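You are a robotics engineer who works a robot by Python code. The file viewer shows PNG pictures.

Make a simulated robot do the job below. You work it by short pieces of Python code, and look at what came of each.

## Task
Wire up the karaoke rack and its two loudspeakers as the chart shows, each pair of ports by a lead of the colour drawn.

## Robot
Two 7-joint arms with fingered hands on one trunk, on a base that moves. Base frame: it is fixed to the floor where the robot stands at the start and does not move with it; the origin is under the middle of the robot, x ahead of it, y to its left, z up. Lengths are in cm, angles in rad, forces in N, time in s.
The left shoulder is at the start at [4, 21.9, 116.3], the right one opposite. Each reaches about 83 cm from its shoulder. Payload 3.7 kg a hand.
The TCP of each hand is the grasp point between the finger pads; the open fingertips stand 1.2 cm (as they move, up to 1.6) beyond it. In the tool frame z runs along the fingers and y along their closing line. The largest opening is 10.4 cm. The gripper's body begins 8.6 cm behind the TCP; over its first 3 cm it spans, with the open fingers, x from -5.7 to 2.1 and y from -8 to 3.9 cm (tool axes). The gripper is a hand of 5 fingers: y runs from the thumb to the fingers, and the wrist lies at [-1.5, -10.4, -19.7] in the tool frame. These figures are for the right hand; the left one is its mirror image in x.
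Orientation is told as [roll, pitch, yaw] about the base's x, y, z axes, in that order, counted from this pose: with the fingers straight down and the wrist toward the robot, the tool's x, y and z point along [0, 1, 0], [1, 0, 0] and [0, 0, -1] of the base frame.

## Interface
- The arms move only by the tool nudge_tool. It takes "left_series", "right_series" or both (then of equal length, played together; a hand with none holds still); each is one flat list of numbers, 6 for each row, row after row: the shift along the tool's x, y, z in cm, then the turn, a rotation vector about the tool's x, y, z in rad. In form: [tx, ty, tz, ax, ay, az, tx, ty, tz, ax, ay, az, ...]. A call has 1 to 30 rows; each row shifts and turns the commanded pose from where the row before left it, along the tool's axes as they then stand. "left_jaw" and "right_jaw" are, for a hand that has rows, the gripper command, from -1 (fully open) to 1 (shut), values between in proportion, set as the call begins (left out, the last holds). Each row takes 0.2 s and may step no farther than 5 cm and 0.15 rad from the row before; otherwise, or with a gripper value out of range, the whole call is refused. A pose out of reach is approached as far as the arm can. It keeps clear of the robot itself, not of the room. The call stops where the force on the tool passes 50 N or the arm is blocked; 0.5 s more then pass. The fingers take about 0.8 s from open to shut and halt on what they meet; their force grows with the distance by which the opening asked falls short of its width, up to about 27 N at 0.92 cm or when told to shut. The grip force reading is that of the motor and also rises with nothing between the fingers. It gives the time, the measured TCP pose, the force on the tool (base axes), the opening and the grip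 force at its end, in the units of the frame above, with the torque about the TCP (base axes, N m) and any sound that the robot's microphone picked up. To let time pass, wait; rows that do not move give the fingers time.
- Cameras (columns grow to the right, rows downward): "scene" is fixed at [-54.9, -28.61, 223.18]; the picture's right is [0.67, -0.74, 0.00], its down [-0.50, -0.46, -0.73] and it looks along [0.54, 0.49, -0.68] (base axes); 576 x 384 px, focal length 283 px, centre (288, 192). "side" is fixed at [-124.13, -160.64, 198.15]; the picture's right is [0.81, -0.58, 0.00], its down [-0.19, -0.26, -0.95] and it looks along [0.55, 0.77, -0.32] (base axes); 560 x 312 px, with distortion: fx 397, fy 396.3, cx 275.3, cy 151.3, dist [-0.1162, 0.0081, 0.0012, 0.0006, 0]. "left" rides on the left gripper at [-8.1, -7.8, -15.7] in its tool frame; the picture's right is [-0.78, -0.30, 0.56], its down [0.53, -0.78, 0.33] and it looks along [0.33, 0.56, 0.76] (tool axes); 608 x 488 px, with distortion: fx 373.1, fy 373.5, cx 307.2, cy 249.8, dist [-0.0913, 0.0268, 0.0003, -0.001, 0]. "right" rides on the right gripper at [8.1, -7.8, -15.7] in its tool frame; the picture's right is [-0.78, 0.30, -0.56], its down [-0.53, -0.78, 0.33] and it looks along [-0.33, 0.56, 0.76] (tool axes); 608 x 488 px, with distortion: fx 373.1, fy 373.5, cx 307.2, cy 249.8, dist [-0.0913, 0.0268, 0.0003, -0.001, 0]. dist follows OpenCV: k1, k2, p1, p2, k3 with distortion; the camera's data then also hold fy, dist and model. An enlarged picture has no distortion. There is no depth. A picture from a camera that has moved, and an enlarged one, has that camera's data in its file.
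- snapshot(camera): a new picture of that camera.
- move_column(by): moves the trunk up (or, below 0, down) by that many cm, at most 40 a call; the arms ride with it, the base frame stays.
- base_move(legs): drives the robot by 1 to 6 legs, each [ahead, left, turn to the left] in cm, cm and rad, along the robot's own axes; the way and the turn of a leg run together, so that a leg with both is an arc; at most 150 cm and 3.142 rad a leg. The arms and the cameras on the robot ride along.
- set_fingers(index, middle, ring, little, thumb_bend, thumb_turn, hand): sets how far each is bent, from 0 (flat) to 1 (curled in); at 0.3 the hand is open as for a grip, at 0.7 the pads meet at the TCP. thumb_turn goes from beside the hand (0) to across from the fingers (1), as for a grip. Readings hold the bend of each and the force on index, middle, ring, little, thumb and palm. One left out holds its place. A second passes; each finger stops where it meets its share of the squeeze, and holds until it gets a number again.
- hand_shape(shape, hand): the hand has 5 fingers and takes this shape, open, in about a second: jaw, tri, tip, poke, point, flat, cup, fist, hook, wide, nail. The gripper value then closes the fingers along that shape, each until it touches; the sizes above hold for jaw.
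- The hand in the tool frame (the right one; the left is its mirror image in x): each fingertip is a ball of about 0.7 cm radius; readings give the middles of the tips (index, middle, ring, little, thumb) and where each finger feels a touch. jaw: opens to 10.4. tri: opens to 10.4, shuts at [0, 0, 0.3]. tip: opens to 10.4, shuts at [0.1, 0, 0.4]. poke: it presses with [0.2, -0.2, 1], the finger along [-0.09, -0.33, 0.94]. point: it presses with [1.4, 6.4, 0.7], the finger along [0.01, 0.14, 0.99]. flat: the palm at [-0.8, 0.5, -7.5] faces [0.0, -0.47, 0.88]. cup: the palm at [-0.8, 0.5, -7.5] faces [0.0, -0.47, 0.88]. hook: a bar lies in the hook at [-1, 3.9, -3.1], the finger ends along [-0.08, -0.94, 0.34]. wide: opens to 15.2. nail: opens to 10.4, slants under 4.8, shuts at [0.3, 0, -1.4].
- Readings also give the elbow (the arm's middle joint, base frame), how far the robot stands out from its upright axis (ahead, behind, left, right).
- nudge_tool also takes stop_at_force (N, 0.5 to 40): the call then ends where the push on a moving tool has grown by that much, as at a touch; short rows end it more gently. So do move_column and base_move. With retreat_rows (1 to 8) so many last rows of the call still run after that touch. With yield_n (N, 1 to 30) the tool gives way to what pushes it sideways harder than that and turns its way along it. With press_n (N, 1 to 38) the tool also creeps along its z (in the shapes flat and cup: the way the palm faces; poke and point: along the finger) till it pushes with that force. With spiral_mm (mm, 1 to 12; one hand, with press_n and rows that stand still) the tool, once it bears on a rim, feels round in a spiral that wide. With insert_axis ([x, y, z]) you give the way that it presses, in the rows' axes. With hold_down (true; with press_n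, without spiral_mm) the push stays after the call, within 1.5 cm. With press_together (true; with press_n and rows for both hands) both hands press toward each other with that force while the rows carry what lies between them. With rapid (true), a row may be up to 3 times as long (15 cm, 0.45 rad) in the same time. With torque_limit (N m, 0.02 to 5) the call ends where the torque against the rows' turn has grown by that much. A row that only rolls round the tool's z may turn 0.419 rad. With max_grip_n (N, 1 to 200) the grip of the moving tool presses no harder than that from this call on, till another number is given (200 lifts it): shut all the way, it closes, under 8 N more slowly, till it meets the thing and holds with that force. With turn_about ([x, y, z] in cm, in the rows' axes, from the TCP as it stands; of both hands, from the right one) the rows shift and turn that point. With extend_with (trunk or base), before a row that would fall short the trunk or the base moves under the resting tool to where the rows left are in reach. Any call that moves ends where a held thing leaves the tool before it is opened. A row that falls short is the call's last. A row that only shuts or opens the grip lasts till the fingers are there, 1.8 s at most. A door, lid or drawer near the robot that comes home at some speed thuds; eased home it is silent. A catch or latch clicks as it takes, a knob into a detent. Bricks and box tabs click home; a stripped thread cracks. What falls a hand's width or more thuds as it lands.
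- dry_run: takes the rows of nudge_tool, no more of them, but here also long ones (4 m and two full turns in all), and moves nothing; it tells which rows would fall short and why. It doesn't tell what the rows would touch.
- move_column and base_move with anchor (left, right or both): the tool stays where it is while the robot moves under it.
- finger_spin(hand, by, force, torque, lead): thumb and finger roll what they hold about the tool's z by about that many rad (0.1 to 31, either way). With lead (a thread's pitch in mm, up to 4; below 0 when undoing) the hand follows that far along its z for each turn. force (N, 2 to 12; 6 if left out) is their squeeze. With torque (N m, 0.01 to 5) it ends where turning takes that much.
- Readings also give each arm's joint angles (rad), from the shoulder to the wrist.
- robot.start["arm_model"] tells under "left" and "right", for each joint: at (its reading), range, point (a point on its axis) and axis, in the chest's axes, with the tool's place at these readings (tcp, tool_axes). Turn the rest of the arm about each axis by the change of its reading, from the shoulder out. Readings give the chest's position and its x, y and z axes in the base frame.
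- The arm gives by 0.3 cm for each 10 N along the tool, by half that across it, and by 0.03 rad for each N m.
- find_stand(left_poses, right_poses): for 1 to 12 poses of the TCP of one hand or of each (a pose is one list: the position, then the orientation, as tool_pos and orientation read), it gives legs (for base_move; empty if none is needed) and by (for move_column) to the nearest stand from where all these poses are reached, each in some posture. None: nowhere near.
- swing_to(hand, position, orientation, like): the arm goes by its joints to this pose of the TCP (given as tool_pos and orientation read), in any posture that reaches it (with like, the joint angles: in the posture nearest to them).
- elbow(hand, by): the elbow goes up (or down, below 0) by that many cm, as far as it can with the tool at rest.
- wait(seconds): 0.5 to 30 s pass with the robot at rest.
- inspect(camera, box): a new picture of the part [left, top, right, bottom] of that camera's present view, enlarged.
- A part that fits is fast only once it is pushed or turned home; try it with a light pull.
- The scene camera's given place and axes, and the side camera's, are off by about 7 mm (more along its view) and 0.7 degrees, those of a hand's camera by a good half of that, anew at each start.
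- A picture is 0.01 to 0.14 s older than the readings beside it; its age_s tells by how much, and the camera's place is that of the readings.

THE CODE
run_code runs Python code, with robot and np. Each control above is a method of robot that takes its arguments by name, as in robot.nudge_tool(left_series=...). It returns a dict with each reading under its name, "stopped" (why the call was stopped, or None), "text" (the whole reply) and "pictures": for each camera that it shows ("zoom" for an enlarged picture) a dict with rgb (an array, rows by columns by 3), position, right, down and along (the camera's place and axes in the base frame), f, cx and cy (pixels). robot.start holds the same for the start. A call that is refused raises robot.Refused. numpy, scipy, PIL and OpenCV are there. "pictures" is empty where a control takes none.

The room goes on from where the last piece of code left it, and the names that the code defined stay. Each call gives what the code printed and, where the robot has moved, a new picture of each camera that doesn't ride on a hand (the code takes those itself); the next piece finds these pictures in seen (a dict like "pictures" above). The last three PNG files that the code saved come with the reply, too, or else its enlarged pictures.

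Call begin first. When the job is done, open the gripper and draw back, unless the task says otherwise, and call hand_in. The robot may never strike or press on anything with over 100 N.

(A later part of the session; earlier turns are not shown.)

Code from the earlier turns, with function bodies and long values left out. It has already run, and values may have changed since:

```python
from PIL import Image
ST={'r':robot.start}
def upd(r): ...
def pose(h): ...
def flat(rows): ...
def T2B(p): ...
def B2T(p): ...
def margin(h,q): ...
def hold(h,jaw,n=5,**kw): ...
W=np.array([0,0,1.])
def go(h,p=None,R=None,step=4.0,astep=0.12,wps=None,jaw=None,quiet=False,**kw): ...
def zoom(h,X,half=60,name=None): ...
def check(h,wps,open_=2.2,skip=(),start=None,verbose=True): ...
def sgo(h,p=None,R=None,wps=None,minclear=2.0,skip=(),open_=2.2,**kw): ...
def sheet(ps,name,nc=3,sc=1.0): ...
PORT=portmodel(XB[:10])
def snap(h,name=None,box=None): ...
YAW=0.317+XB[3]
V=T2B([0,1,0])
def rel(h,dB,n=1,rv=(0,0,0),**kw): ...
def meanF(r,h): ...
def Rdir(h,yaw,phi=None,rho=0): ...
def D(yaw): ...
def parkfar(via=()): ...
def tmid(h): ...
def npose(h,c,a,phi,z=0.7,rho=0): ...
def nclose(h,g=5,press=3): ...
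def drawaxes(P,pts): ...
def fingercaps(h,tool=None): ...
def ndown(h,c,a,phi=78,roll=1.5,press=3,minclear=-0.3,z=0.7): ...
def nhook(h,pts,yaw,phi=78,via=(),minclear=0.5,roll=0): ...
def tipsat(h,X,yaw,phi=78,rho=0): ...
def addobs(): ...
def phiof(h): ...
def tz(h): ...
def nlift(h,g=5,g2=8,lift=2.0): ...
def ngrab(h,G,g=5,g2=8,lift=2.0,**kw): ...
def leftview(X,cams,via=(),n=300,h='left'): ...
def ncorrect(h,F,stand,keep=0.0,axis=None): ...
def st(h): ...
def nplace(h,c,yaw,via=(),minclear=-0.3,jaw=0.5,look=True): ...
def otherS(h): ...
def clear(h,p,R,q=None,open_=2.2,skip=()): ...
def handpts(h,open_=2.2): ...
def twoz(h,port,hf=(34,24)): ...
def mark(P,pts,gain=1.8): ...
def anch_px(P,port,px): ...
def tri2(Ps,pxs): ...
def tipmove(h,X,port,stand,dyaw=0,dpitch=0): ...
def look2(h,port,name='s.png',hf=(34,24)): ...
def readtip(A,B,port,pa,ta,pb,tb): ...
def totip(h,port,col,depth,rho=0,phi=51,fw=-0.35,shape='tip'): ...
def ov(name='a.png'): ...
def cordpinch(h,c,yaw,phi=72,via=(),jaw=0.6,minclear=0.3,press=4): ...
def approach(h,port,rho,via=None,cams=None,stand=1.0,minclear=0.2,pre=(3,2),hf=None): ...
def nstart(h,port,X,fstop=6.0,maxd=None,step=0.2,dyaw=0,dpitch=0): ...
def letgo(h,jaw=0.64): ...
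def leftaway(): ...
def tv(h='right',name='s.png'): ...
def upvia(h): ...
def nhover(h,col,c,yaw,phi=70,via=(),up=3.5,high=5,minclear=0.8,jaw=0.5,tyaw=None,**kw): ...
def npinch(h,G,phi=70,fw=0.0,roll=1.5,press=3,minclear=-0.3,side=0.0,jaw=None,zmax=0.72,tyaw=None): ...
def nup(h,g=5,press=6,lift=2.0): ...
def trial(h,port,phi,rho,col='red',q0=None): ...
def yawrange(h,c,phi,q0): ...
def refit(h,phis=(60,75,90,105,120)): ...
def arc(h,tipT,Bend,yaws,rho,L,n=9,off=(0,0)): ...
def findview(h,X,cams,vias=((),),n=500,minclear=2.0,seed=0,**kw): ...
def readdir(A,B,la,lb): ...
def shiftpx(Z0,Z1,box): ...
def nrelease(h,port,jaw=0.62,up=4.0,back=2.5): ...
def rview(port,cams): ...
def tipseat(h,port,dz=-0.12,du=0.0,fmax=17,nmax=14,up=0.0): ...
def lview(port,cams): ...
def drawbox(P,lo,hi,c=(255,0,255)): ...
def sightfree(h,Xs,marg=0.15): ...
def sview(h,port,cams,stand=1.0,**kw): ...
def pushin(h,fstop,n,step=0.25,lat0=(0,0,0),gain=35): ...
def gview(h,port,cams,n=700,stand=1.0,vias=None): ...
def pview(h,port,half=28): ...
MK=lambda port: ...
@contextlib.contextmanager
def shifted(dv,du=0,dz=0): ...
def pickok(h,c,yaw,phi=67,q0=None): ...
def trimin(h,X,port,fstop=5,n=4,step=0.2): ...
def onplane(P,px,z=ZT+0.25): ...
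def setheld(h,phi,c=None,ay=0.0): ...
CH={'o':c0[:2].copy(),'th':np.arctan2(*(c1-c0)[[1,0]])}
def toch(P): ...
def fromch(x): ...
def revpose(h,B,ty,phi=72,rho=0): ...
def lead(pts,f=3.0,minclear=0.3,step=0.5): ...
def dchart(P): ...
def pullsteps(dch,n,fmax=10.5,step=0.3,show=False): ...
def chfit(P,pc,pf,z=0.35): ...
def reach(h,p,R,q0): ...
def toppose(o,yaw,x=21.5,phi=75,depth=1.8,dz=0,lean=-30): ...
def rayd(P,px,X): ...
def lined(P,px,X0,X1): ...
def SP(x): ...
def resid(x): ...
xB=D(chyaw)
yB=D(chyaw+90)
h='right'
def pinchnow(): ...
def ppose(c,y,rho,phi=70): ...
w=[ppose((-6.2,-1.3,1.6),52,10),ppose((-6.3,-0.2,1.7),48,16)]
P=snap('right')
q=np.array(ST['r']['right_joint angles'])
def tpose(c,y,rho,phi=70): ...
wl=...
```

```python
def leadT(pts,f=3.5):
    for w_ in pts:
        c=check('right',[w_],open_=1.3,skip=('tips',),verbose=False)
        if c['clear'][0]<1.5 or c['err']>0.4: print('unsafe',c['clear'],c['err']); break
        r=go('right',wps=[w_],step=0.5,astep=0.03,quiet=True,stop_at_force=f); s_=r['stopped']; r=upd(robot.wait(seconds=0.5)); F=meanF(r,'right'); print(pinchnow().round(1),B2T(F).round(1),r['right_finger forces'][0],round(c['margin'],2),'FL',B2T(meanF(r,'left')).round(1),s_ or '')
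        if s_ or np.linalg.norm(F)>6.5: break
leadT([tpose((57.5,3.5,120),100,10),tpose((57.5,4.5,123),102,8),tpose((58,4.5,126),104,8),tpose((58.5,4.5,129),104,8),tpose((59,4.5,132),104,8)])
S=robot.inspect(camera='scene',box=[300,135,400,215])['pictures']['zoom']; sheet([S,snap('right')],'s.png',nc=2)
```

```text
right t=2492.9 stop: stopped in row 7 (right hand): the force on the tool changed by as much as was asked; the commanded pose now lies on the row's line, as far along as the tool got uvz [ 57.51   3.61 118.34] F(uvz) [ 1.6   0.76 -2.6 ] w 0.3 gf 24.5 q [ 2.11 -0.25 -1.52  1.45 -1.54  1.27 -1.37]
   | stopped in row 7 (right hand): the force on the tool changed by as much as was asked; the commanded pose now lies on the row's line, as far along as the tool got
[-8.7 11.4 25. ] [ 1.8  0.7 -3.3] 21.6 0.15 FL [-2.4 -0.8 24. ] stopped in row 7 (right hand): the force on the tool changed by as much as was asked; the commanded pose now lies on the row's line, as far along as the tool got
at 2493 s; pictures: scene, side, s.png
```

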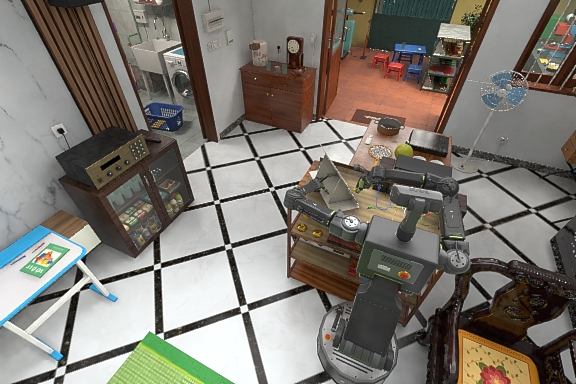

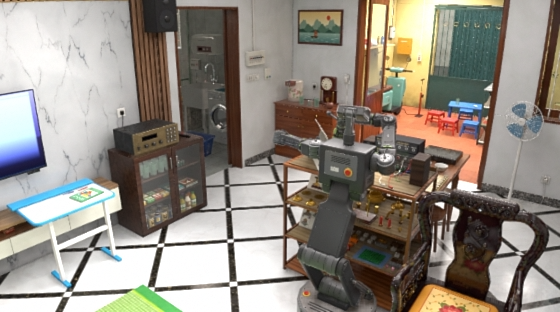

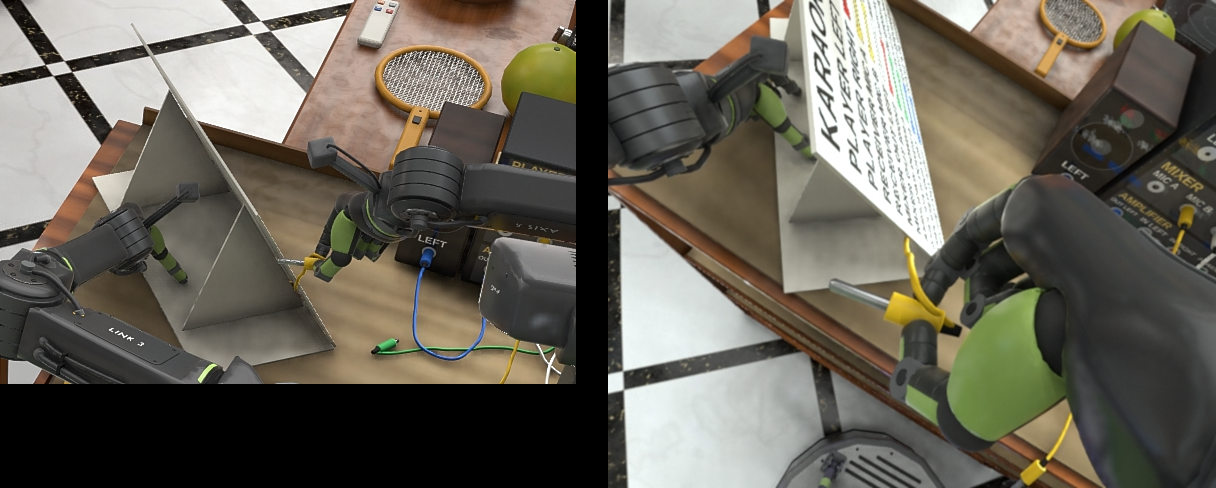

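```python
pullsteps([0.55,0.1,0.83],14,step=0.55,fmax=9)
q=np.array(ST['r']['right_joint angles']); print(margin(h,q),clear(h,*pose(h),q,1.3))
S=robot.inspect(camera='scene',box=[315,145,385,205])['pictures']['zoom']; sheet([S,snap('right')],'s.png',nc=2)
```

```text
[-8.5 11.6 25.5] |F| 5.2 [ 2.3  1.3 -4.5] FL [-3.  -0.4 24. ] fing 21.0 21.9 0.28 []
[-8.2 11.5 25.8] |F| 6.1 [ 2.8  1.  -5.4] FL [-2.9 -1.1 24.3] fing 20.4 21.5 0.28 []
[-7.9 11.6 26.3] |F| 6.1 [ 2.4  0.9 -5.5] FL [-2.8 -0.9 24.6] fing 20.7 21.4 0.27 []
[-7.5 11.6 26.8] |F| 5.9 [ 2.2  0.7 -5.4] FL [-2.4 -0.7 23.9] fing 20.8 21.5 0.27 []
[-7.2 11.7 27.2] |F| 6.0 [ 2.4  0.8 -5.5] FL [-2.2 -1.  24.1] fing 20.9 21.5 0.23 []
[-6.9 11.8 27.6] |F| 7.6 [ 3.   0.9 -7. ] FL [-2.6 -1.6 24.6] fing 20.3 21.1 0.22 []
[-6.6 11.8 28.2] |F| 7.6 [ 2.9  0.9 -7. ] FL [-2.3 -1.  24.3] fing 20.3 21.1 0.22 []
[-6.2 11.9 28.6] |F| 7.1 [ 1.9  0.7 -6.8] FL [-2.  -1.3 24.1] fing 20.4 21.1 0.2 []
[-6.1 11.9 29.1] |F| 7.0 [ 2.3  0.8 -6.6] FL [-2.5 -1.2 24.7] fing 20.5 21.2 0.17 []
[-5.8 12.1 29.5] |F| 8.1 [ 2.3  0.6 -7.8] FL [-2.4 -0.8 24.4] fing 20.2 20.9 0.16 []
[-5.5 12.  29.9] |F| 7.5 [ 1.6  0.7 -7.3] FL [-1.9 -1.  24.3] fing 20.7 21.1 0.16 []
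[-5.5 12.  29.9] |F| 7.2 [ 2.   0.7 -6.8] FL [-2.  -1.1 23.8] fing 20.8 21.1 0.16 []
[-5.5 12.  29.9] |F| 7.3 [ 1.6  0.6 -7.1] FL [-1.6 -0.9 23.8] fing 20.8 21.1 0.16 []
[-5.5 12.  29.9] |F| 6.6 [ 2.4  0.8 -6.2] FL [-1.9 -1.3 24.3] fing 20.8 21.1 0.16 []
0.055430000000000035 (6.0, 'chart', 'hand', 2)
at 2508 s; pictures: scene, side, s.png
```

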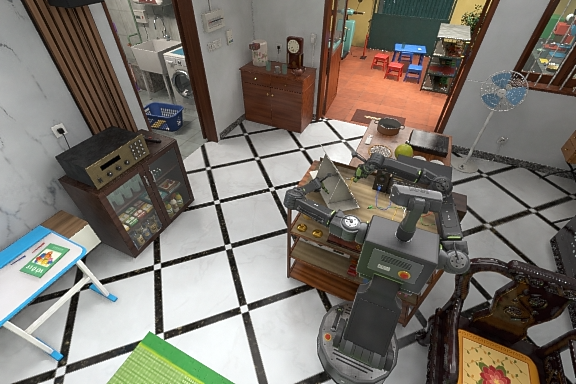

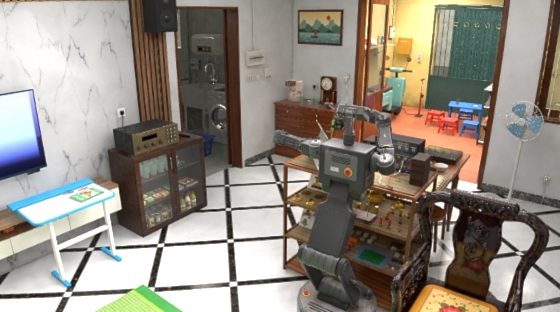

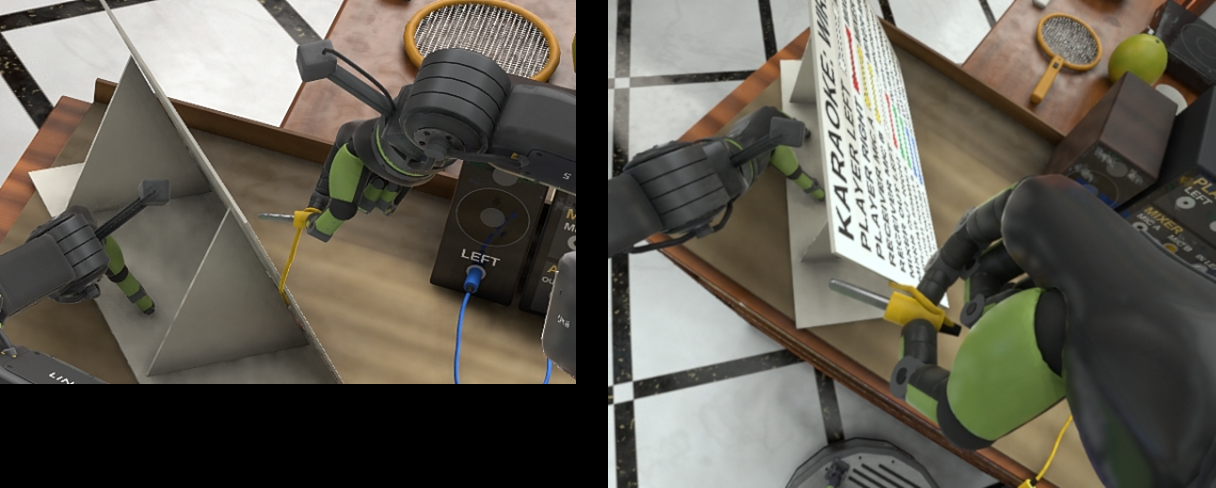

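```python
r=rel(h,-W*1.5+D(42.8)*0.3-V*0.5,4); r=upd(robot.wait(seconds=0.5)); st(h); print(pinchnow(),B2T(meanF(r,h)))
Zg=zoom(h,pose(h)[0]-pose(h)[1][:,2]*1.2,80); S=robot.inspect(camera='scene',box=[330,165,370,205])['pictures']['zoom']; sheet([Zg,S],'s.png',nc=2)
q=np.array(ST['r']['right_joint angles']); ql=np.array(ST['r']['left_joint angles'])
for dv in (12,18):
  with shifted(dv):
    print(dv,'left',reach('left',*pose('left'),ql))
    for c in ((-5.5,12,29),(0,18,31),(5,20,33),(6,24,41),(6,26,46),(6,18,48)):
        print('  ',c,fromch(c).round(0),[(y,rho,reach(h,*ppose(c,y,rho),q)) for y in (60,100) for rho in (10,40,65)])
```

```text
12.5 12.6 [0.29, 0.84, -1.02] [0.25, -1.26, -1.44] F [0.1 0.3 0. ] gf 10.9 w 0.22 [0.74, 1.0, 1.0, 1.0, 0.5, 1.0]
[-5.4  11.65 28.69] [0.13 0.34 0.05]
12 left 0.31
   (-5.5, 12, 29) [ 60.   6. 124.] [(60, 10, 0.27), (60, 40, 0.43), (60, 65, 0.52), (100, 10, 0.46), (100, 40, 0.36), (100, 65, 0.21)]
   (0, 18, 31) [ 59.  14. 126.] [(60, 10, -1), (60, 40, 0.15), (60, 65, 0.24), (100, 10, 0.2), (100, 40, 0.04), (100, 65, -1)]
   (5, 20, 33) [ 62.  19. 128.] [(60, 10, -1), (60, 40, -1), (60, 65, -1), (100, 10, -1), (100, 40, -1), (100, 65, -1)]
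   (6, 24, 41) [ 60.  23. 136.] [(60, 10, -1), (60, 40, -1), (60, 65, -1), (100, 10, -1), (100, 40, -1), (100, 65, -1)]
   (6, 26, 46) [ 58.  24. 141.] [(60, 10, -1), (60, 40, -1), (60, 65, -1), (100, 10, -1), (100, 40, -1), (100, 65, -1)]
   (6, 18, 48) [ 64.  18. 143.] [(60, 10, -1), (60, 40, -1), (60, 65, -1), (100, 10, -1), (100, 40, -1), (100, 65, -1)]
18 left 0.21
   (-5.5, 12, 29) [ 60.   6. 124.] [(60, 10, 0.46), (60, 40, 0.6), (60, 65, 0.66), (100, 10, 0.65), (100, 40, 0.53), (100, 65, 0.29)]
   (0, 18, 31) [ 59.  14. 126.] [(60, 10, 0.21), (60, 40, 0.35), (60, 65, 0.44), (100, 10, 0.39), (100, 40, 0.27), (100, 65, 0.1)]
   (5, 20, 33) [ 62.  19. 128.] [(60, 10, 0.03), (60, 40, 0.15), (60, 65, 0.23), (100, 10, 0.22), (100, 40, -1), (100, 65, -1)]
   (6, 24, 41) [ 60.  23. 136.] [(60, 10, -1), (60, 40, -1), (60, 65, -1), (100, 10, 0.02), (100, 40, -1), (100, 65, -1)]
   (6, 26, 46) [ 58.  24. 141.] [(60, 10, -1), (60, 40, -1), (60, 65, -1), (100, 10, -1), (100, 40, -1), (100, 65, -1)]
   (6, 18, 48) [ 64.  18. 143.] [(60, 10, -1), (60, 40, -1), (60, 65, -1), (100, 10, -1), (100, 40, -1), (100, 65, -1)]
at 2510 s; pictures: scene, side, s.png
```

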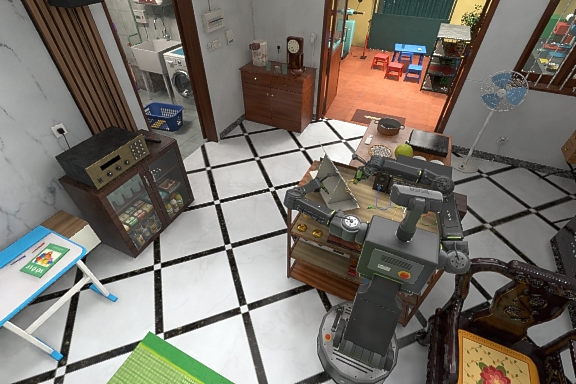

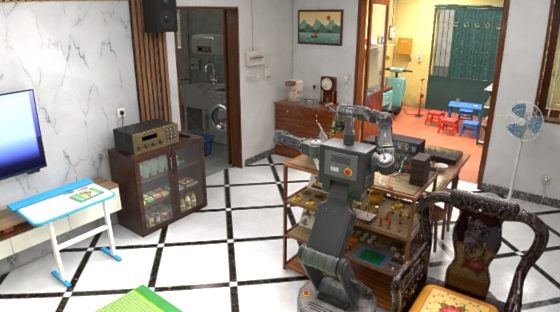

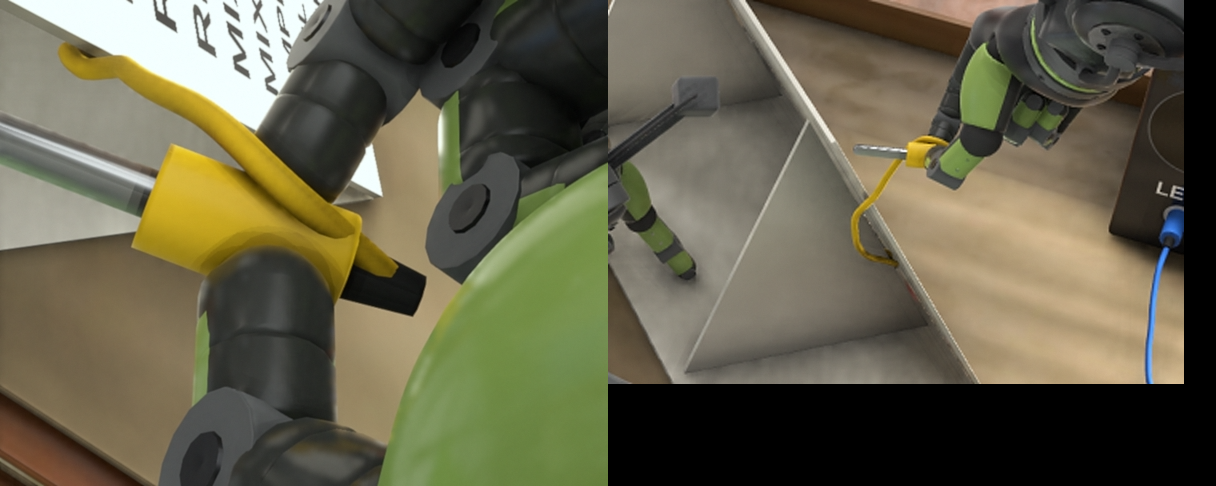

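```python
path=((-5.5,12,29),(-1,17.5,30),(3,19,34),(4,19,39),(5,17,44),(5,14,47))
for dv,du in ((16,0),(20,0),(20,-4),(24,-4),(24,-8),(22,-8),(27,-6)):
  with shifted(dv,du):
    print(dv,du,'left',reach('left',*pose('left'),ql),[[reach(h,*ppose(c,y,rho),q) for c in path] for y,rho in ((100,10),(75,35))])
```

```text
16 0 left 0.24 [[0.59, 0.36, 0.22, 0.15, 0.07, 0.03], [0.54, 0.31, 0.13, -1, -1, -1]]
20 0 left 0.19 [[0.62, 0.49, 0.35, 0.29, 0.24, 0.23], [0.59, 0.44, 0.28, 0.19, 0.04, -1]]
20 -4 left 0.24 [[0.7, 0.48, 0.33, 0.26, 0.17, 0.1], [0.57, 0.42, 0.23, 0.1, -1, -1]]
24 -4 left 0.21 [[0.65, 0.61, 0.46, 0.39, 0.32, 0.29], [0.56, 0.54, 0.37, 0.27, 0.09, -1]]
24 -8 left 0.26 [[0.7, 0.59, 0.43, 0.34, 0.23, 0.11], [0.54, 0.5, 0.31, 0.16, -1, -1]]
22 -8 left 0.28 [[0.71, 0.53, 0.36, 0.27, 0.14, -1], [0.55, 0.44, 0.23, 0.05, -1, -1]]
27 -6 left 0.22 [[0.66, 0.69, 0.54, 0.47, 0.39, 0.35], [0.54, 0.55, 0.44, 0.34, 0.16, -1]]
at 2510 s; pictures: none, as the robot has not moved
```

```python
BASE0=list(ST['r']['robot x, y, heading']); print(BASE0,YAW)
r=rel('left',W*1.8,4); r=rel('right',-W*0.8,2); r=upd(robot.wait(seconds=0.5)); pl0=pose('left')[0].copy(); pr0=pose('right')[0].copy(); print(B2T(meanF(r,'left')))
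r=upd(robot.base_move(legs=[[-2,22,0]],anchor='both')); print(r['stopped']); r=upd(robot.wait(seconds=0.5))
print(r['robot x, y, heading'],B2T(pose('left')[0]-pl0),B2T(pose('right')[0]-pr0),r['left_joint angles'],r['right_joint angles'],B2T(meanF(r,'right')))
Pl=snap('left'); P=snap('right'); mk=[(PORT[k],(0,255,255)) for k in ('SL','M1','M2','B1')]+[(T2B(fromch([0,0,0.4])),(255,0,255))]
sheet([Pl,mark(P,mk,1.0)],'s.png',nc=2)
```

```text
[29.95, -14.61, 0.319] 0.29889642726354665
[-0.17 -0.01  0.22]
None
[21.57, 5.47, 0.313] [ 0.07 -0.05 -0.05] [-0.03 -0.17  0.05] [1.58, 1.063, -1.944, 1.948, -2.615, 0.997, -0.817] [2.159, 0.375, -1.552, 1.89, -1.414, 1.255, -1.562] [ 0.09 -0.4  -0.4 ]
at 2518 s; pictures: scene, side, s.png
```

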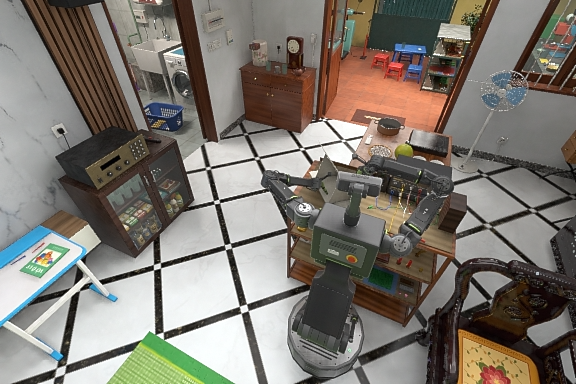

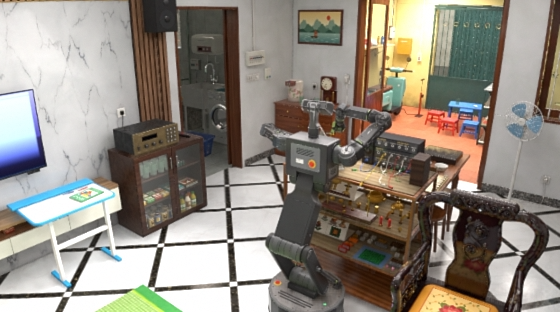

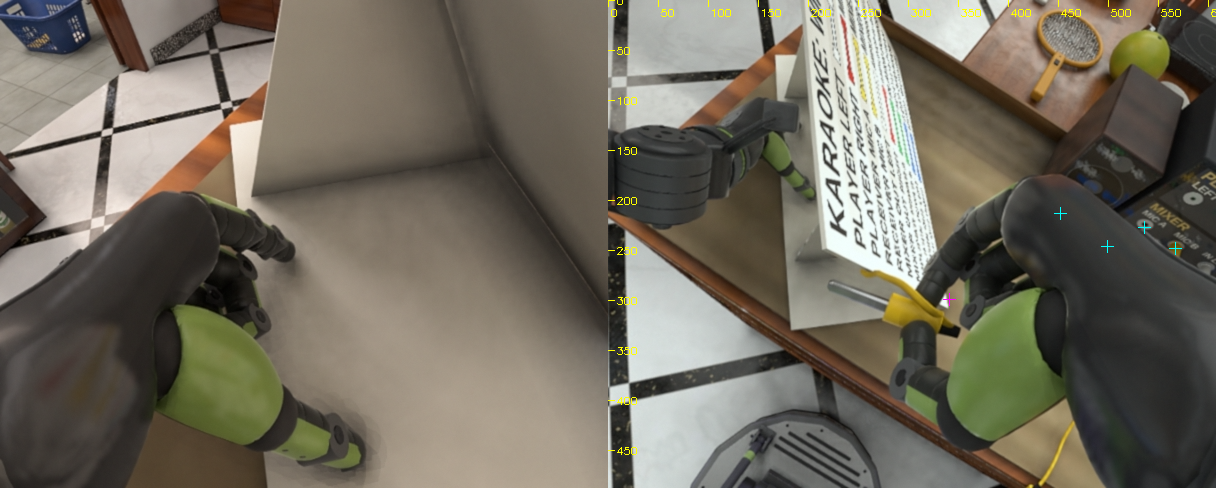

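```python
r=rel('left',-W*1.9,7,stop_at_force=3); Rl=pose('left')[1]
r=upd(robot.nudge_tool(left_series=flat([[0]*6]*8),press_n=20,insert_axis=[float(x) for x in Rl.T@(-W)],hold_down=True)); r=upd(robot.wait(seconds=0.5)); tz('left')
w=[ppose((-5.5,16,26.5),100,15),ppose((-2.5,18.5,26.8),100,20),ppose((0,19.3,27.6),100,20)]
for k in range(3):
    c=check(h,w[:k+1],open_=1.3,verbose=False); print(c['clear'],round(c['margin'],2),round(c['err'],2))
for w_ in w[:2]:
    r=go(h,wps=[w_],step=0.5,astep=0.03,quiet=True,stop_at_force=4); s_=r['stopped']; r=upd(robot.wait(seconds=0.5)); print(pinchnow().round(1),B2T(meanF(r,h)).round(1),r['right_finger forces'][0],s_ or '')
    if s_: break
S=robot.inspect(camera='scene',box=[310,145,380,205])['pictures']['zoom']; sheet([S,snap('right')],'s.png',nc=2)
```

```text
tips z-ZT [0.61 0.78] F [ 0.1  1.2 20.4] [7.1, 0.0, 0.0, 0.0, 13.7, 0.0] [[0.44, 6.0, 0.76], None, None, None, [0.41, -6.36, 0.76]]
(2.1, 'chart', 'hand', 4) 0.63 0.0
(0.1, 'chart', 'hand', 20) 0.54 0.0
(0.1, 'chart', 'hand', 20) 0.46 0.0
[-5.6 16.1 26.6] [-0.3  0.1 -0. ] 12.8 
right t=2527.9 stop: stopped in row 6 (right hand): the force on the tool changed by as much as was asked; the commanded pose now lies on the row's line, as far along as the tool got uvz [ 56.82  11.22 120.  ] F(uvz) [-0.97 -0.43 -0.6 ] w 0.24 gf 13.3 q [ 2.11  0.2  -1.54  1.78 -1.35  1.27 -1.49]
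   | stopped in row 6 (right hand): the force on the tool changed by as much as was asked; the commanded pose now lies on the row's line, as far along as the tool got
[-3.9 17.5 26.7] [-0.4 -1.1 -0.1] 14.7 stopped in row 6 (right hand): the force on the tool changed by as much as was asked; the commanded pose now lies on the row's line, as far along as the tool got
at 2528 s; pictures: scene, side, s.png
```

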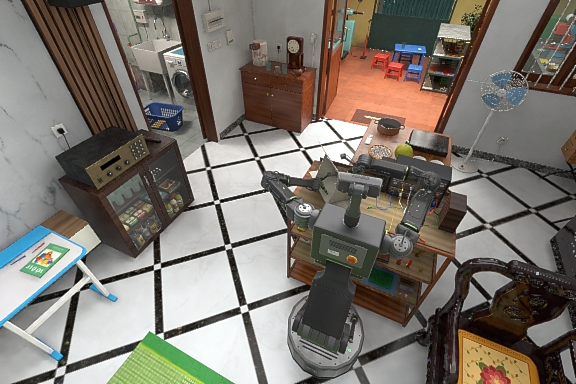

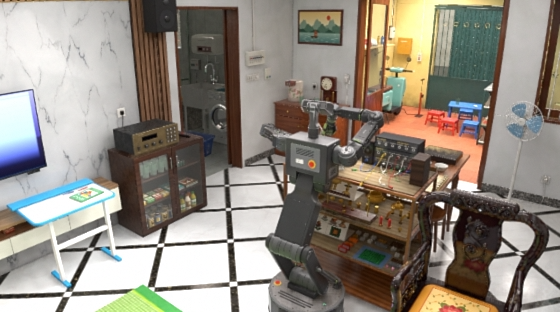

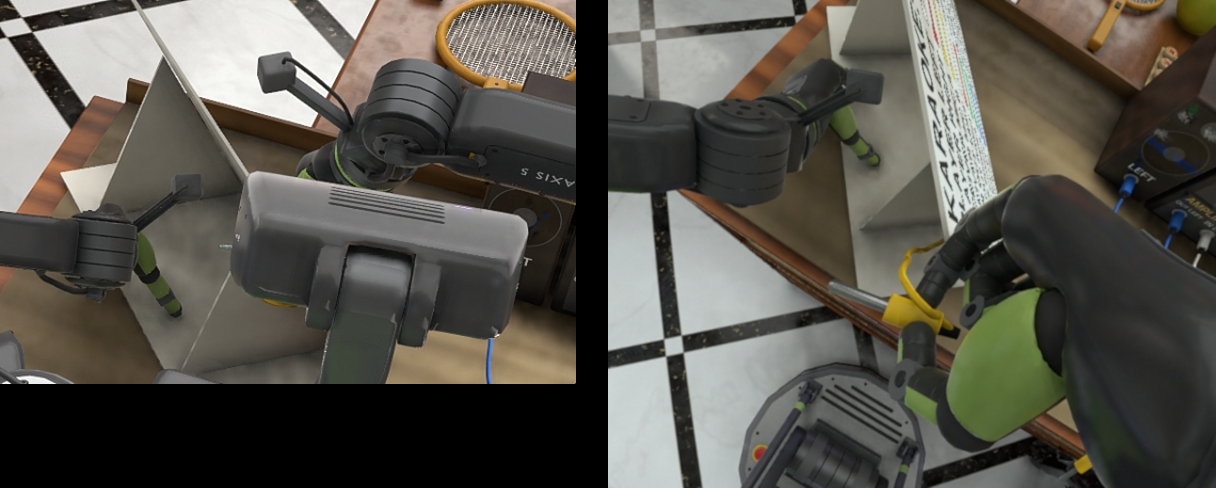

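```python
r=rel(h,-xB*0.5+W*1.5,3); upd(robot.wait(seconds=0.5))
pullsteps([0.6,0.35,0.7],14,step=0.6,fmax=8.5)
q=np.array(ST['r']['right_joint angles']); print(margin(h,q),clear(h,*pose(h),q,1.3))
sheet([snap('left'),snap('right')],'s.png',nc=2)
```

```text
[-4.  17.6 28.6] |F| 3.4 [ 1.9 -0.6 -2.7] FL [-2.1  0.7 21. ] fing 21.5 22.1 0.21 []
[-3.6 17.7 28.9] |F| 5.2 [ 3.1 -0.3 -4.1] FL [-2.6  0.3 20.9] fing 21.9 22.7 0.2 []
[-3.1 17.9 29.3] |F| 4.8 [ 2.7 -0.9 -3.9] FL [-2.3  0.2 20.2] fing 22.4 23.3 0.2 []
[-2.9 18.1 29.7] |F| 5.3 [ 2.8 -0.7 -4.4] FL [-2.7  0.7 19.1] fing 22.2 23.1 0.2 []
[-2.3 18.4 30.2] |F| 5.1 [ 2.9 -0.9 -4. ] FL [-1.8  1.5 18.7] fing 22.6 23.3 0.2 []
[-2.1 18.5 30.5] |F| 5.1 [ 3.  -0.6 -4.1] FL [-0.6  0.7 21.1] fing 22.3 22.9 0.2 []
[-1.7 18.7 31. ] |F| 5.3 [ 2.7 -1.  -4.5] FL [ 0.7 -0.5 20.8] fing 22.4 23.1 0.2 []
[-1.4 19.  31.4] |F| 5.2 [ 2.6 -1.  -4.5] FL [ 0.3 -0.2 19.9] fing 22.7 23.1 0.2 []
[-1.  19.2 31.9] |F| 5.3 [ 2.6 -1.2 -4.4] FL [-0.4  0.8 20.3] fing 22.7 23.2 0.2 []
[-0.6 19.3 32.4] |F| 5.0 [ 2.6 -1.  -4.1] FL [ 0.2 -0.  20.2] fing 22.8 23.2 0.2 []
[-0.3 19.6 32.8] |F| 4.8 [ 2.6 -1.  -3.9] FL [ 0.1  0.2 20.7] fing 22.9 23.2 0.2 []
[ 0.  19.9 33.2] |F| 5.4 [ 2.5 -1.5 -4.6] FL [-1.   1.  20.8] fing 22.7 23.0 0.2 []
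[ 0.5 20.  33.6] |F| 5.5 [ 2.3 -1.7 -4.7] FL [-1.5  0.3 20.5] fing 22.9 23.1 0.2 []
[ 0.8 20.4 34. ] |F| 5.5 [ 2.1 -1.1 -5. ] FL [-2.   1.3 20.7] fing 23.0 23.3 0.2 []
0.40143 (7.2, 'chart', 'hand', 26)
at 2548 s; pictures: scene, side, s.png
```

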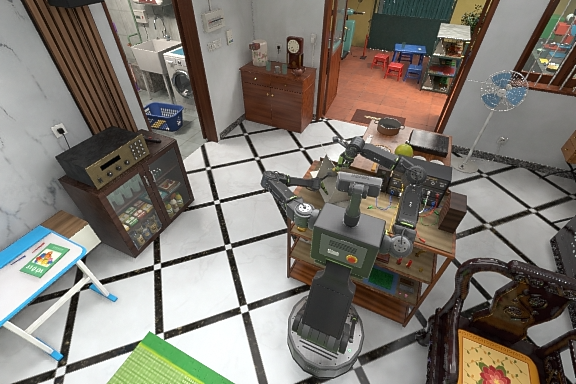

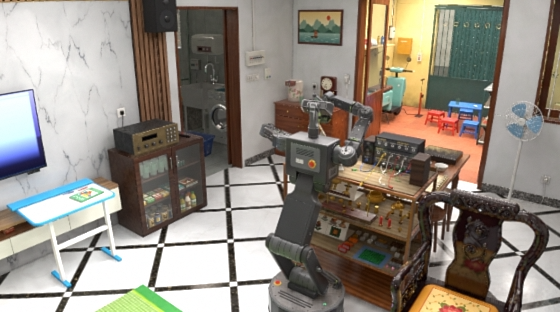

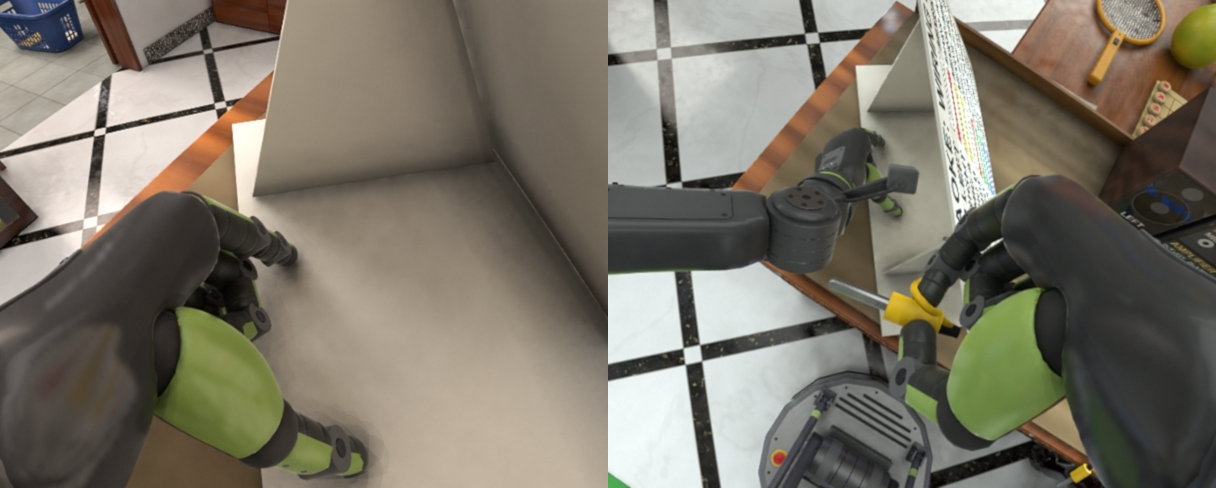

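```python
dB=T2B(fromch([0.3,0.3,0.9]))-T2B(fromch([0,0,0])); dB/=np.linalg.norm(dB); low=0
for k in range(22):
    r=rel(h,dB*0.65); txt=r['text']; r=upd(robot.wait(seconds=0.5)); F=meanF(r,h); q=np.array(r['right_joint angles'])
    print(pinchnow().round(1),'|F| %.1f'%np.linalg.norm(F),r['right_finger forces'][0],r['right_gripper_width'],round(margin(h,q),2),[l for l in (txt+r['text']).split('\n') if 'heard' in l])
    low=low+1 if np.linalg.norm(F)<1.5 else 0
    if np.linalg.norm(F)>8.5 or low>=2 or margin(h,q)<0.1: break
S=robot.inspect(camera='side',box=[285,105,365,175])['pictures']['zoom']; S1=robot.inspect(camera='scene',box=[305,135,385,205])['pictures']['zoom']; sheet([S,S1,snap('right')],'s.png',nc=3)
```

```text
[ 1.1 20.5 34.7] |F| 5.5 22.9 0.2 0.39 []
[ 1.2 20.6 35.2] |F| 5.3 22.8 0.2 0.38 []
[ 1.6 20.9 35.9] |F| 4.3 23.4 0.2 0.37 []
[ 1.6 21.  36.4] |F| 5.0 22.9 0.2 0.35 []
[ 1.9 21.2 36.9] |F| 5.4 23.0 0.2 0.34 []
[ 1.9 21.4 37.5] |F| 5.2 22.9 0.2 0.33 []
[ 2.1 21.6 38.2] |F| 6.1 22.8 0.2 0.31 []
[ 2.4 21.8 38.7] |F| 5.4 22.9 0.2 0.3 []
[ 2.6 22.1 39.3] |F| 5.7 23.1 0.18 0.28 []
[ 2.7 22.2 40. ] |F| 5.5 23.1 0.18 0.27 []
[ 2.9 22.4 40.4] |F| 5.4 22.8 0.18 0.25 []
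[ 3.2 22.7 41. ] |F| 5.1 23.0 0.18 0.23 []
[ 3.2 22.9 41.6] |F| 6.1 22.9 0.18 0.22 []
[ 3.5 23.  42.3] |F| 4.8 23.3 0.18 0.19 []
[ 3.7 23.2 42.8] |F| 6.1 23.0 0.18 0.18 []
[ 3.9 23.2 43.5] |F| 4.7 23.4 0.18 0.15 []
[ 4.1 23.6 44.1] |F| 4.7 23.5 0.18 0.13 []
[ 4.2 23.7 44.3] |F| 4.6 23.6 0.18 0.12 []
[ 4.1 23.7 44.3] |F| 3.6 23.9 0.18 0.12 []
[ 4.2 23.7 44.3] |F| 3.1 24.2 0.18 0.12 []
[ 4.2 23.7 44.3] |F| 2.6 24.3 0.18 0.12 []
[ 4.3 23.7 44.3] |F| 2.0 24.4 0.18 0.12 []
at 2576 s; pictures: scene, side, s.png
```

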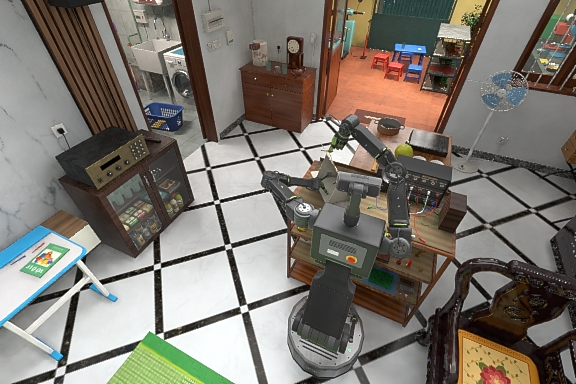

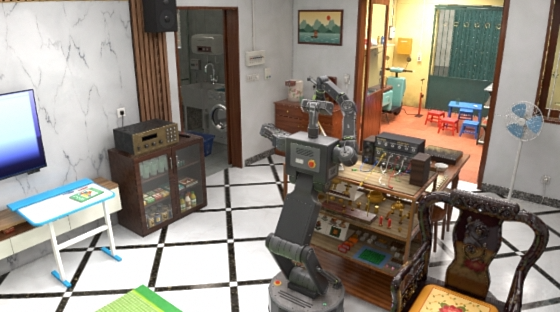

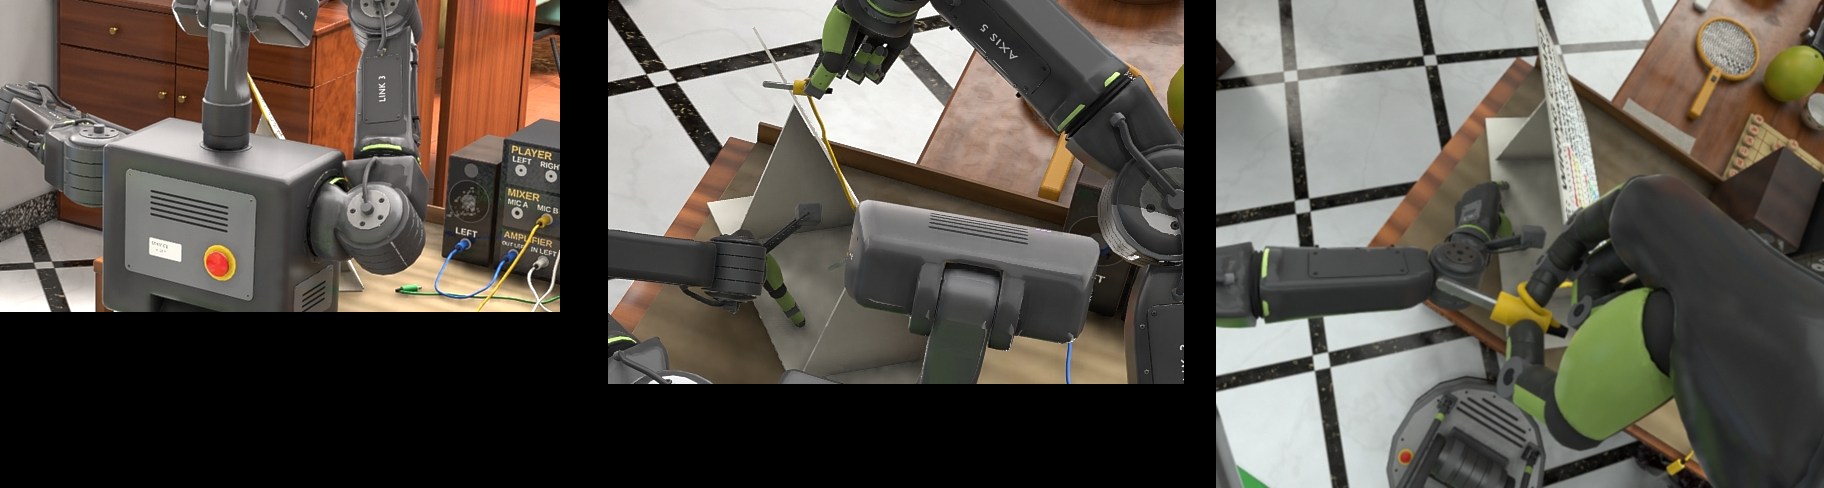

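```python
q=np.array(ST['r']['right_joint angles']); print(q)
for c in ((4.2,23.7,44.3),(4,22,48),(4,19,51),(3,22,51)):
    print(c,[(y,rho,phi,reach(h,*ppose(c,y,rho,phi),q)) for y in (100,115) for rho in (5,20) for phi in (70,50,35)])
```

```text
[ 2.39 -0.28 -1.44  0.76 -1.06  1.6  -1.92]
(4.2, 23.7, 44.3) [(100, 5, 70, 0.22), (100, 5, 50, 0.41), (100, 5, 35, 0.51), (100, 20, 70, 0.09), (100, 20, 50, 0.35), (100, 20, 35, 0.47), (115, 5, 70, 0.24), (115, 5, 50, 0.41), (115, 5, 35, 0.51), (115, 20, 70, 0.05), (115, 20, 50, 0.31), (115, 20, 35, 0.44)]
(4, 22, 48) [(100, 5, 70, 0.2), (100, 5, 50, 0.41), (100, 5, 35, 0.52), (100, 20, 70, -1), (100, 20, 50, 0.33), (100, 20, 35, 0.47), (115, 5, 70, 0.22), (115, 5, 50, 0.4), (115, 5, 35, 0.51), (115, 20, 70, -1), (115, 20, 50, 0.28), (115, 20, 35, 0.43)]
(4, 19, 51) [(100, 5, 70, 0.19), (100, 5, 50, 0.42), (100, 5, 35, 0.54), (100, 20, 70, -1), (100, 20, 50, 0.32), (100, 20, 35, 0.48), (115, 5, 70, 0.19), (115, 5, 50, 0.4), (115, 5, 35, 0.51), (115, 20, 70, -1), (115, 20, 50, 0.24), (115, 20, 35, 0.42)]
(3, 22, 51) [(100, 5, 70, 0.17), (100, 5, 50, 0.4), (100, 5, 35, 0.52), (100, 20, 70, -1), (100, 20, 50, 0.31), (100, 20, 35, 0.46), (115, 5, 70, 0.18), (115, 5, 50, 0.39), (115, 5, 35, 0.5), (115, 20, 70, -1), (115, 20, 50, 0.25), (115, 20, 35, 0.42)]
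at 2576 s; pictures: none, as the robot has not moved
```

```python
r=go(h,wps=[ppose((4.2,23.5,43.8),100,14,52)],step=0.5,astep=0.03,quiet=True,stop_at_force=5); r=upd(robot.wait(seconds=0.5)); st(h); print(pinchnow()); low=0
dB=T2B(fromch([0.05,0.4,0.9]))-T2B(fromch([0,0,0])); dB/=np.linalg.norm(dB)
for k in range(12):
    r=rel(h,dB*0.65); txt=r['text']; r=upd(robot.wait(seconds=0.5)); F=meanF(r,h); q=np.array(r['right_joint angles'])
    print(pinchnow().round(1),'|F| %.1f'%np.linalg.norm(F),r['right_finger forces'][0],r['right_gripper_width'],round(margin(h,q),2),[l for l in (txt+r['text']).split('\n') if 'heard' in l])
    low=low+1 if (np.linalg.norm(F)<1.2 and k>1) else 0
    if np.linalg.norm(F)>8.5 or low>=2 or margin(h,q)<0.13: break
S=robot.inspect(camera='side',box=[285,85,365,155])['pictures']['zoom']; S1=robot.inspect(camera='scene',box=[305,125,385,195])['pictures']['zoom']; sheet([S,S1,snap('right')],'s.png',nc=3)
```

```text
25.3 25.1 [0.27, 0.88, -1.09] [0.27, -1.23, -1.36] F [-0.1  0.2 -0.2] gf 23.7 w 0.2 [0.74, 1.0, 1.0, 1.0, 0.5, 1.0]
[ 4.2  23.46 43.8 ]
[ 4.1 23.8 44.2] |F| 4.5 23.8 0.17 0.38 []
[ 4.1 23.9 44.9] |F| 4.4 23.9 0.17 0.37 []
[ 4.2 24.3 45.6] |F| 3.4 24.2 0.17 0.35 []
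[ 4.2 24.6 46.2] |F| 0.4 25.4 0.17 0.34 []
[ 4.3 24.8 46.7] |F| 0.6 25.4 0.17 0.33 []
at 2586 s; pictures: scene, side, s.png
```

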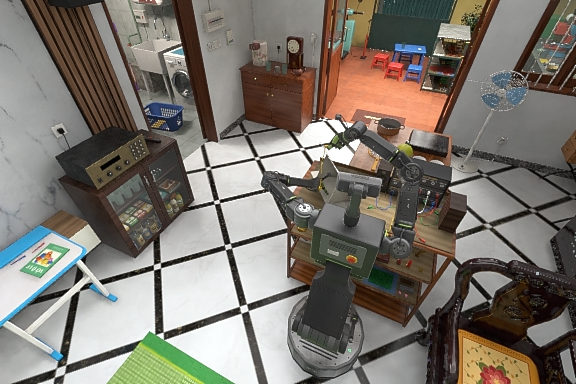

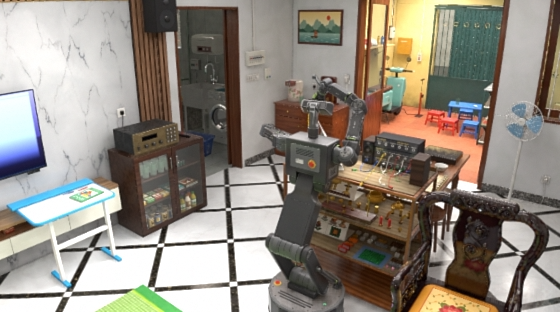

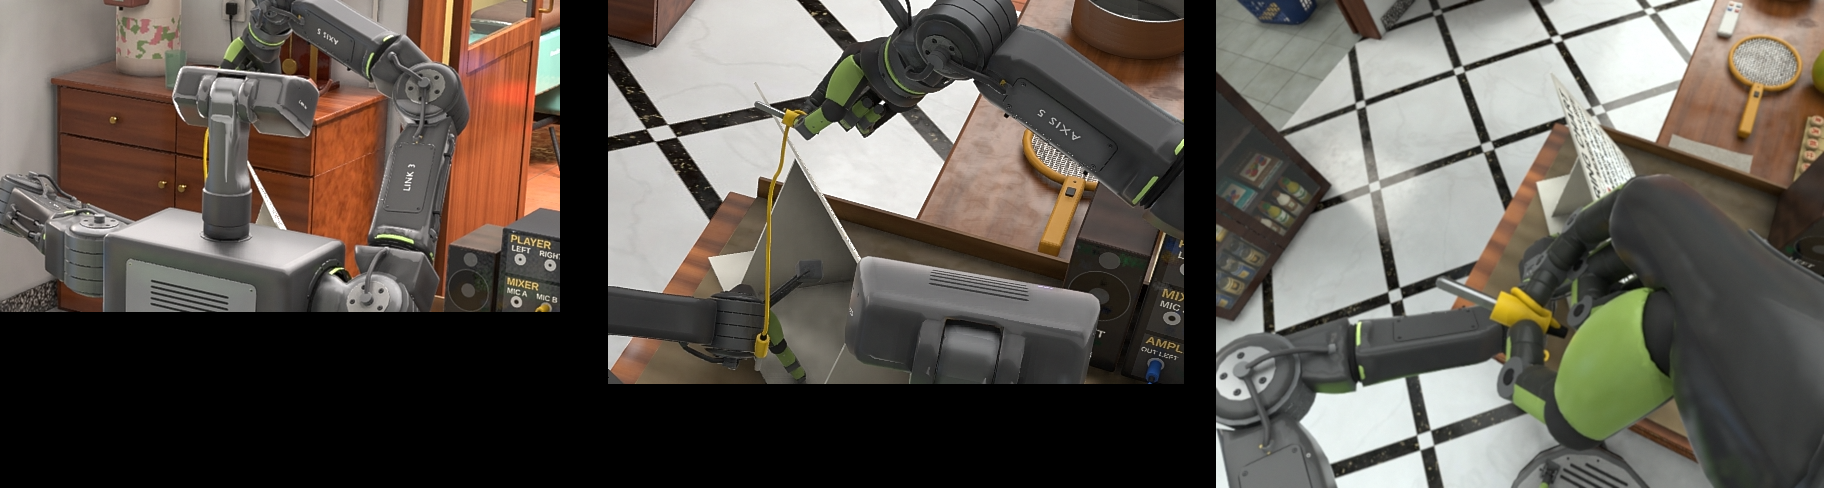

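```python
upd(robot.wait(seconds=3))
w=[ppose((-3,24,46),100,14,54),ppose((-9,18,46),95,14,56),tpose((56,-2,140),85,12,58),tpose((62,-22,139),70,10,60)]
check(h,w,open_=1.3)
sgo(h,wps=w,step=0.9,astep=0.03,quiet=True,open_=1.3,stop_at_force=4); r=upd(robot.wait(seconds=0.5)); st(h)
r=rel('left',W*3+yB*3,4); hold('left',0.2,n=4,max_grip_n=200); upd(robot.wait(seconds=0.5))
ql=np.array([2.1,1.1,-1.75,1.6,-1.65,1.7,-0.7])
print([reach('left',*toppose(o,y,phi=62,dz=dz),ql) for o,y,dz in (((71.7,1),42.8,0),((71.7,1),42.8,6),((66,4),20,6),((61,8),0,6),((61,12),0,0))])
q=np.array(ST['r']['right_joint angles']); print([(c,reach('right',*tpose(c,y,10,ph),q)) for c,y,ph in (((96,4,132),50,50),((92,4,132),50,55),((80,4,124),55,60),((65,4,97),60,70))])
sheet([snap('left'),snap('right')],'s.png',nc=2)
```

```text
check right clear (18.6, 'chart', 'hand', 32) margin 0.30 err 0.00 q [ 2.37  1.   -1.4   1.76 -1.28  1.7  -1.67]
   12.6 12.9 [0.22, 0.89, -1.24] [0.27, -1.28, -1.36] F [-0.3  0.4 -0.4] gf 10.3 w 0.26 [0.74, 1.0, 1.0, 1.0, 0.5, 1.0]
[0.26, 0.2, 0.3, 0.39, 0.45]
[((96, 4, 132), -1), ((92, 4, 132), -1), ((80, 4, 124), 0.59), ((65, 4, 97), 0.56)]
at 2618 s; pictures: scene, side, s.png
```

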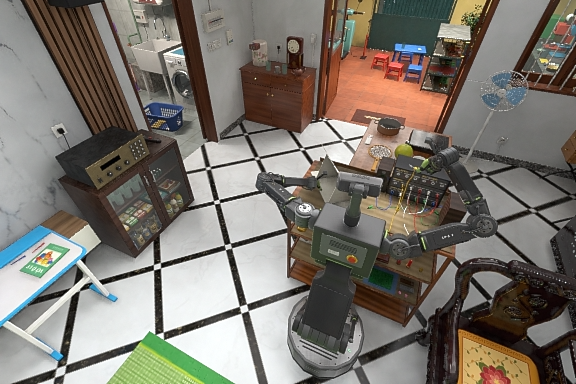

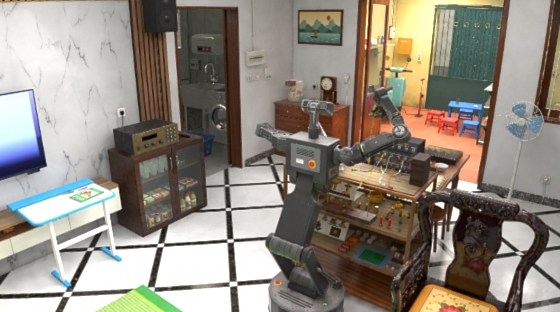

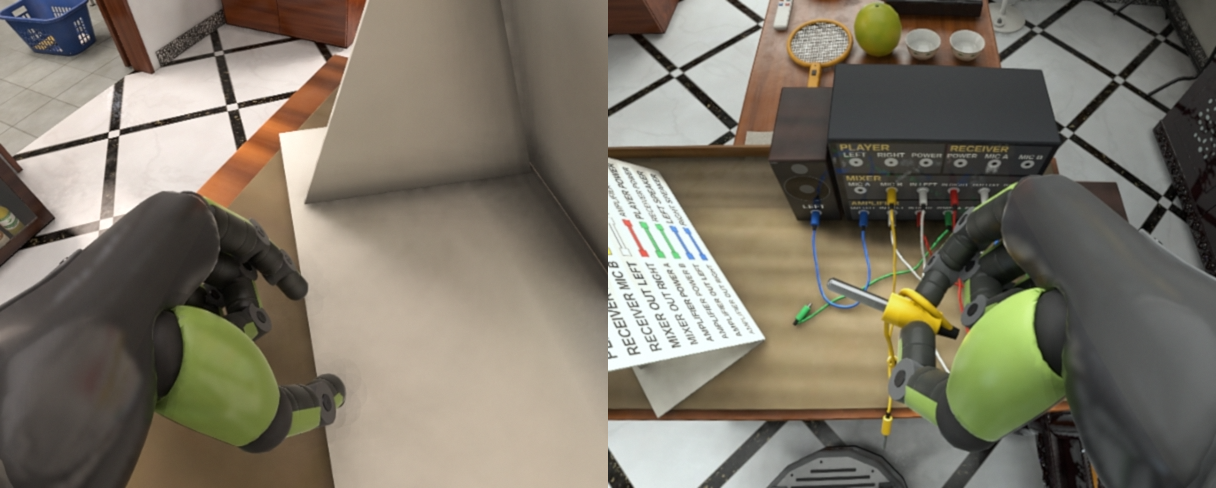

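```python
chfit(snap('right'),(156,340),(56,163),z=0.5); chyaw=np.degrees(CH['th'])
tB=T2B(fromch([0,0.5,0.866]))-T2B(fromch([0,0,0])); xB=D(chyaw); yB=D(chyaw+90); nB=np.cross(xB,tB)
h='left'; p,R=pose(h); pt_,Rtop=toppose(CH['o'],chyaw,phi=62,depth=2.0); best=None
for v1 in ((20,27,32),(24,28,32),(26,27,33)):
  for dy,phi,rho in ((-30,50,-30),(-45,55,-25),(-50,50,-20),(-25,45,-30)):
    w=[(p+W*3+yB*5,R),(T2B(fromch([22,31,20])),Rdir(h,chyaw-68,np.radians(55),-10)),(T2B(fromch(v1)),Rdir(h,chyaw+dy,np.radians(phi),rho)),(pt_+tB*7,Rtop)]
    c=check(h,w,open_=3,verbose=False,skip=('table',)); sc=min(c['margin'],0.3)*10+min(c['clear'][0],4)-c['err']*10
    if best is None or sc>best[0]: best=(sc,w,c['margin'],c['clear'],v1,dy,phi,rho)
print(best[2:]); sgo(h,wps=best[1],open_=3,quiet=True,step=2.5,astep=0.08,skip=('table',))
upd(robot.hand_shape(shape='tri',hand=h)); hold(h,0.2,n=4,max_grip_n=200); upd(robot.wait(seconds=0.5))
P=snap(h); mk=[(T2B(fromch([x,15.25,26.4])),(0,255,255)) for x in (14,18,22,26,30,34,43)]+[(T2B(fromch([x,0,0.3])),(255,0,255)) for x in (0,10,18,26,34,43)]
S0=robot.start['pictures']['scene']; S0c=Image.fromarray(S0['rgb']).crop((290,125,410,225)).resize((600,500),Image.LANCZOS); S0c.save('a.png')
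sheet([mark(P,mk,1.0)],'s.png',nc=1)
```

```text
chart [69.3  0.5] 35.5
(0.19955807827644945, (4.6, 'chart', 'tip', 0), (20, 27, 32), -50, 50, -20)
at 2630 s; pictures: scene, side, a.png, s.png
```

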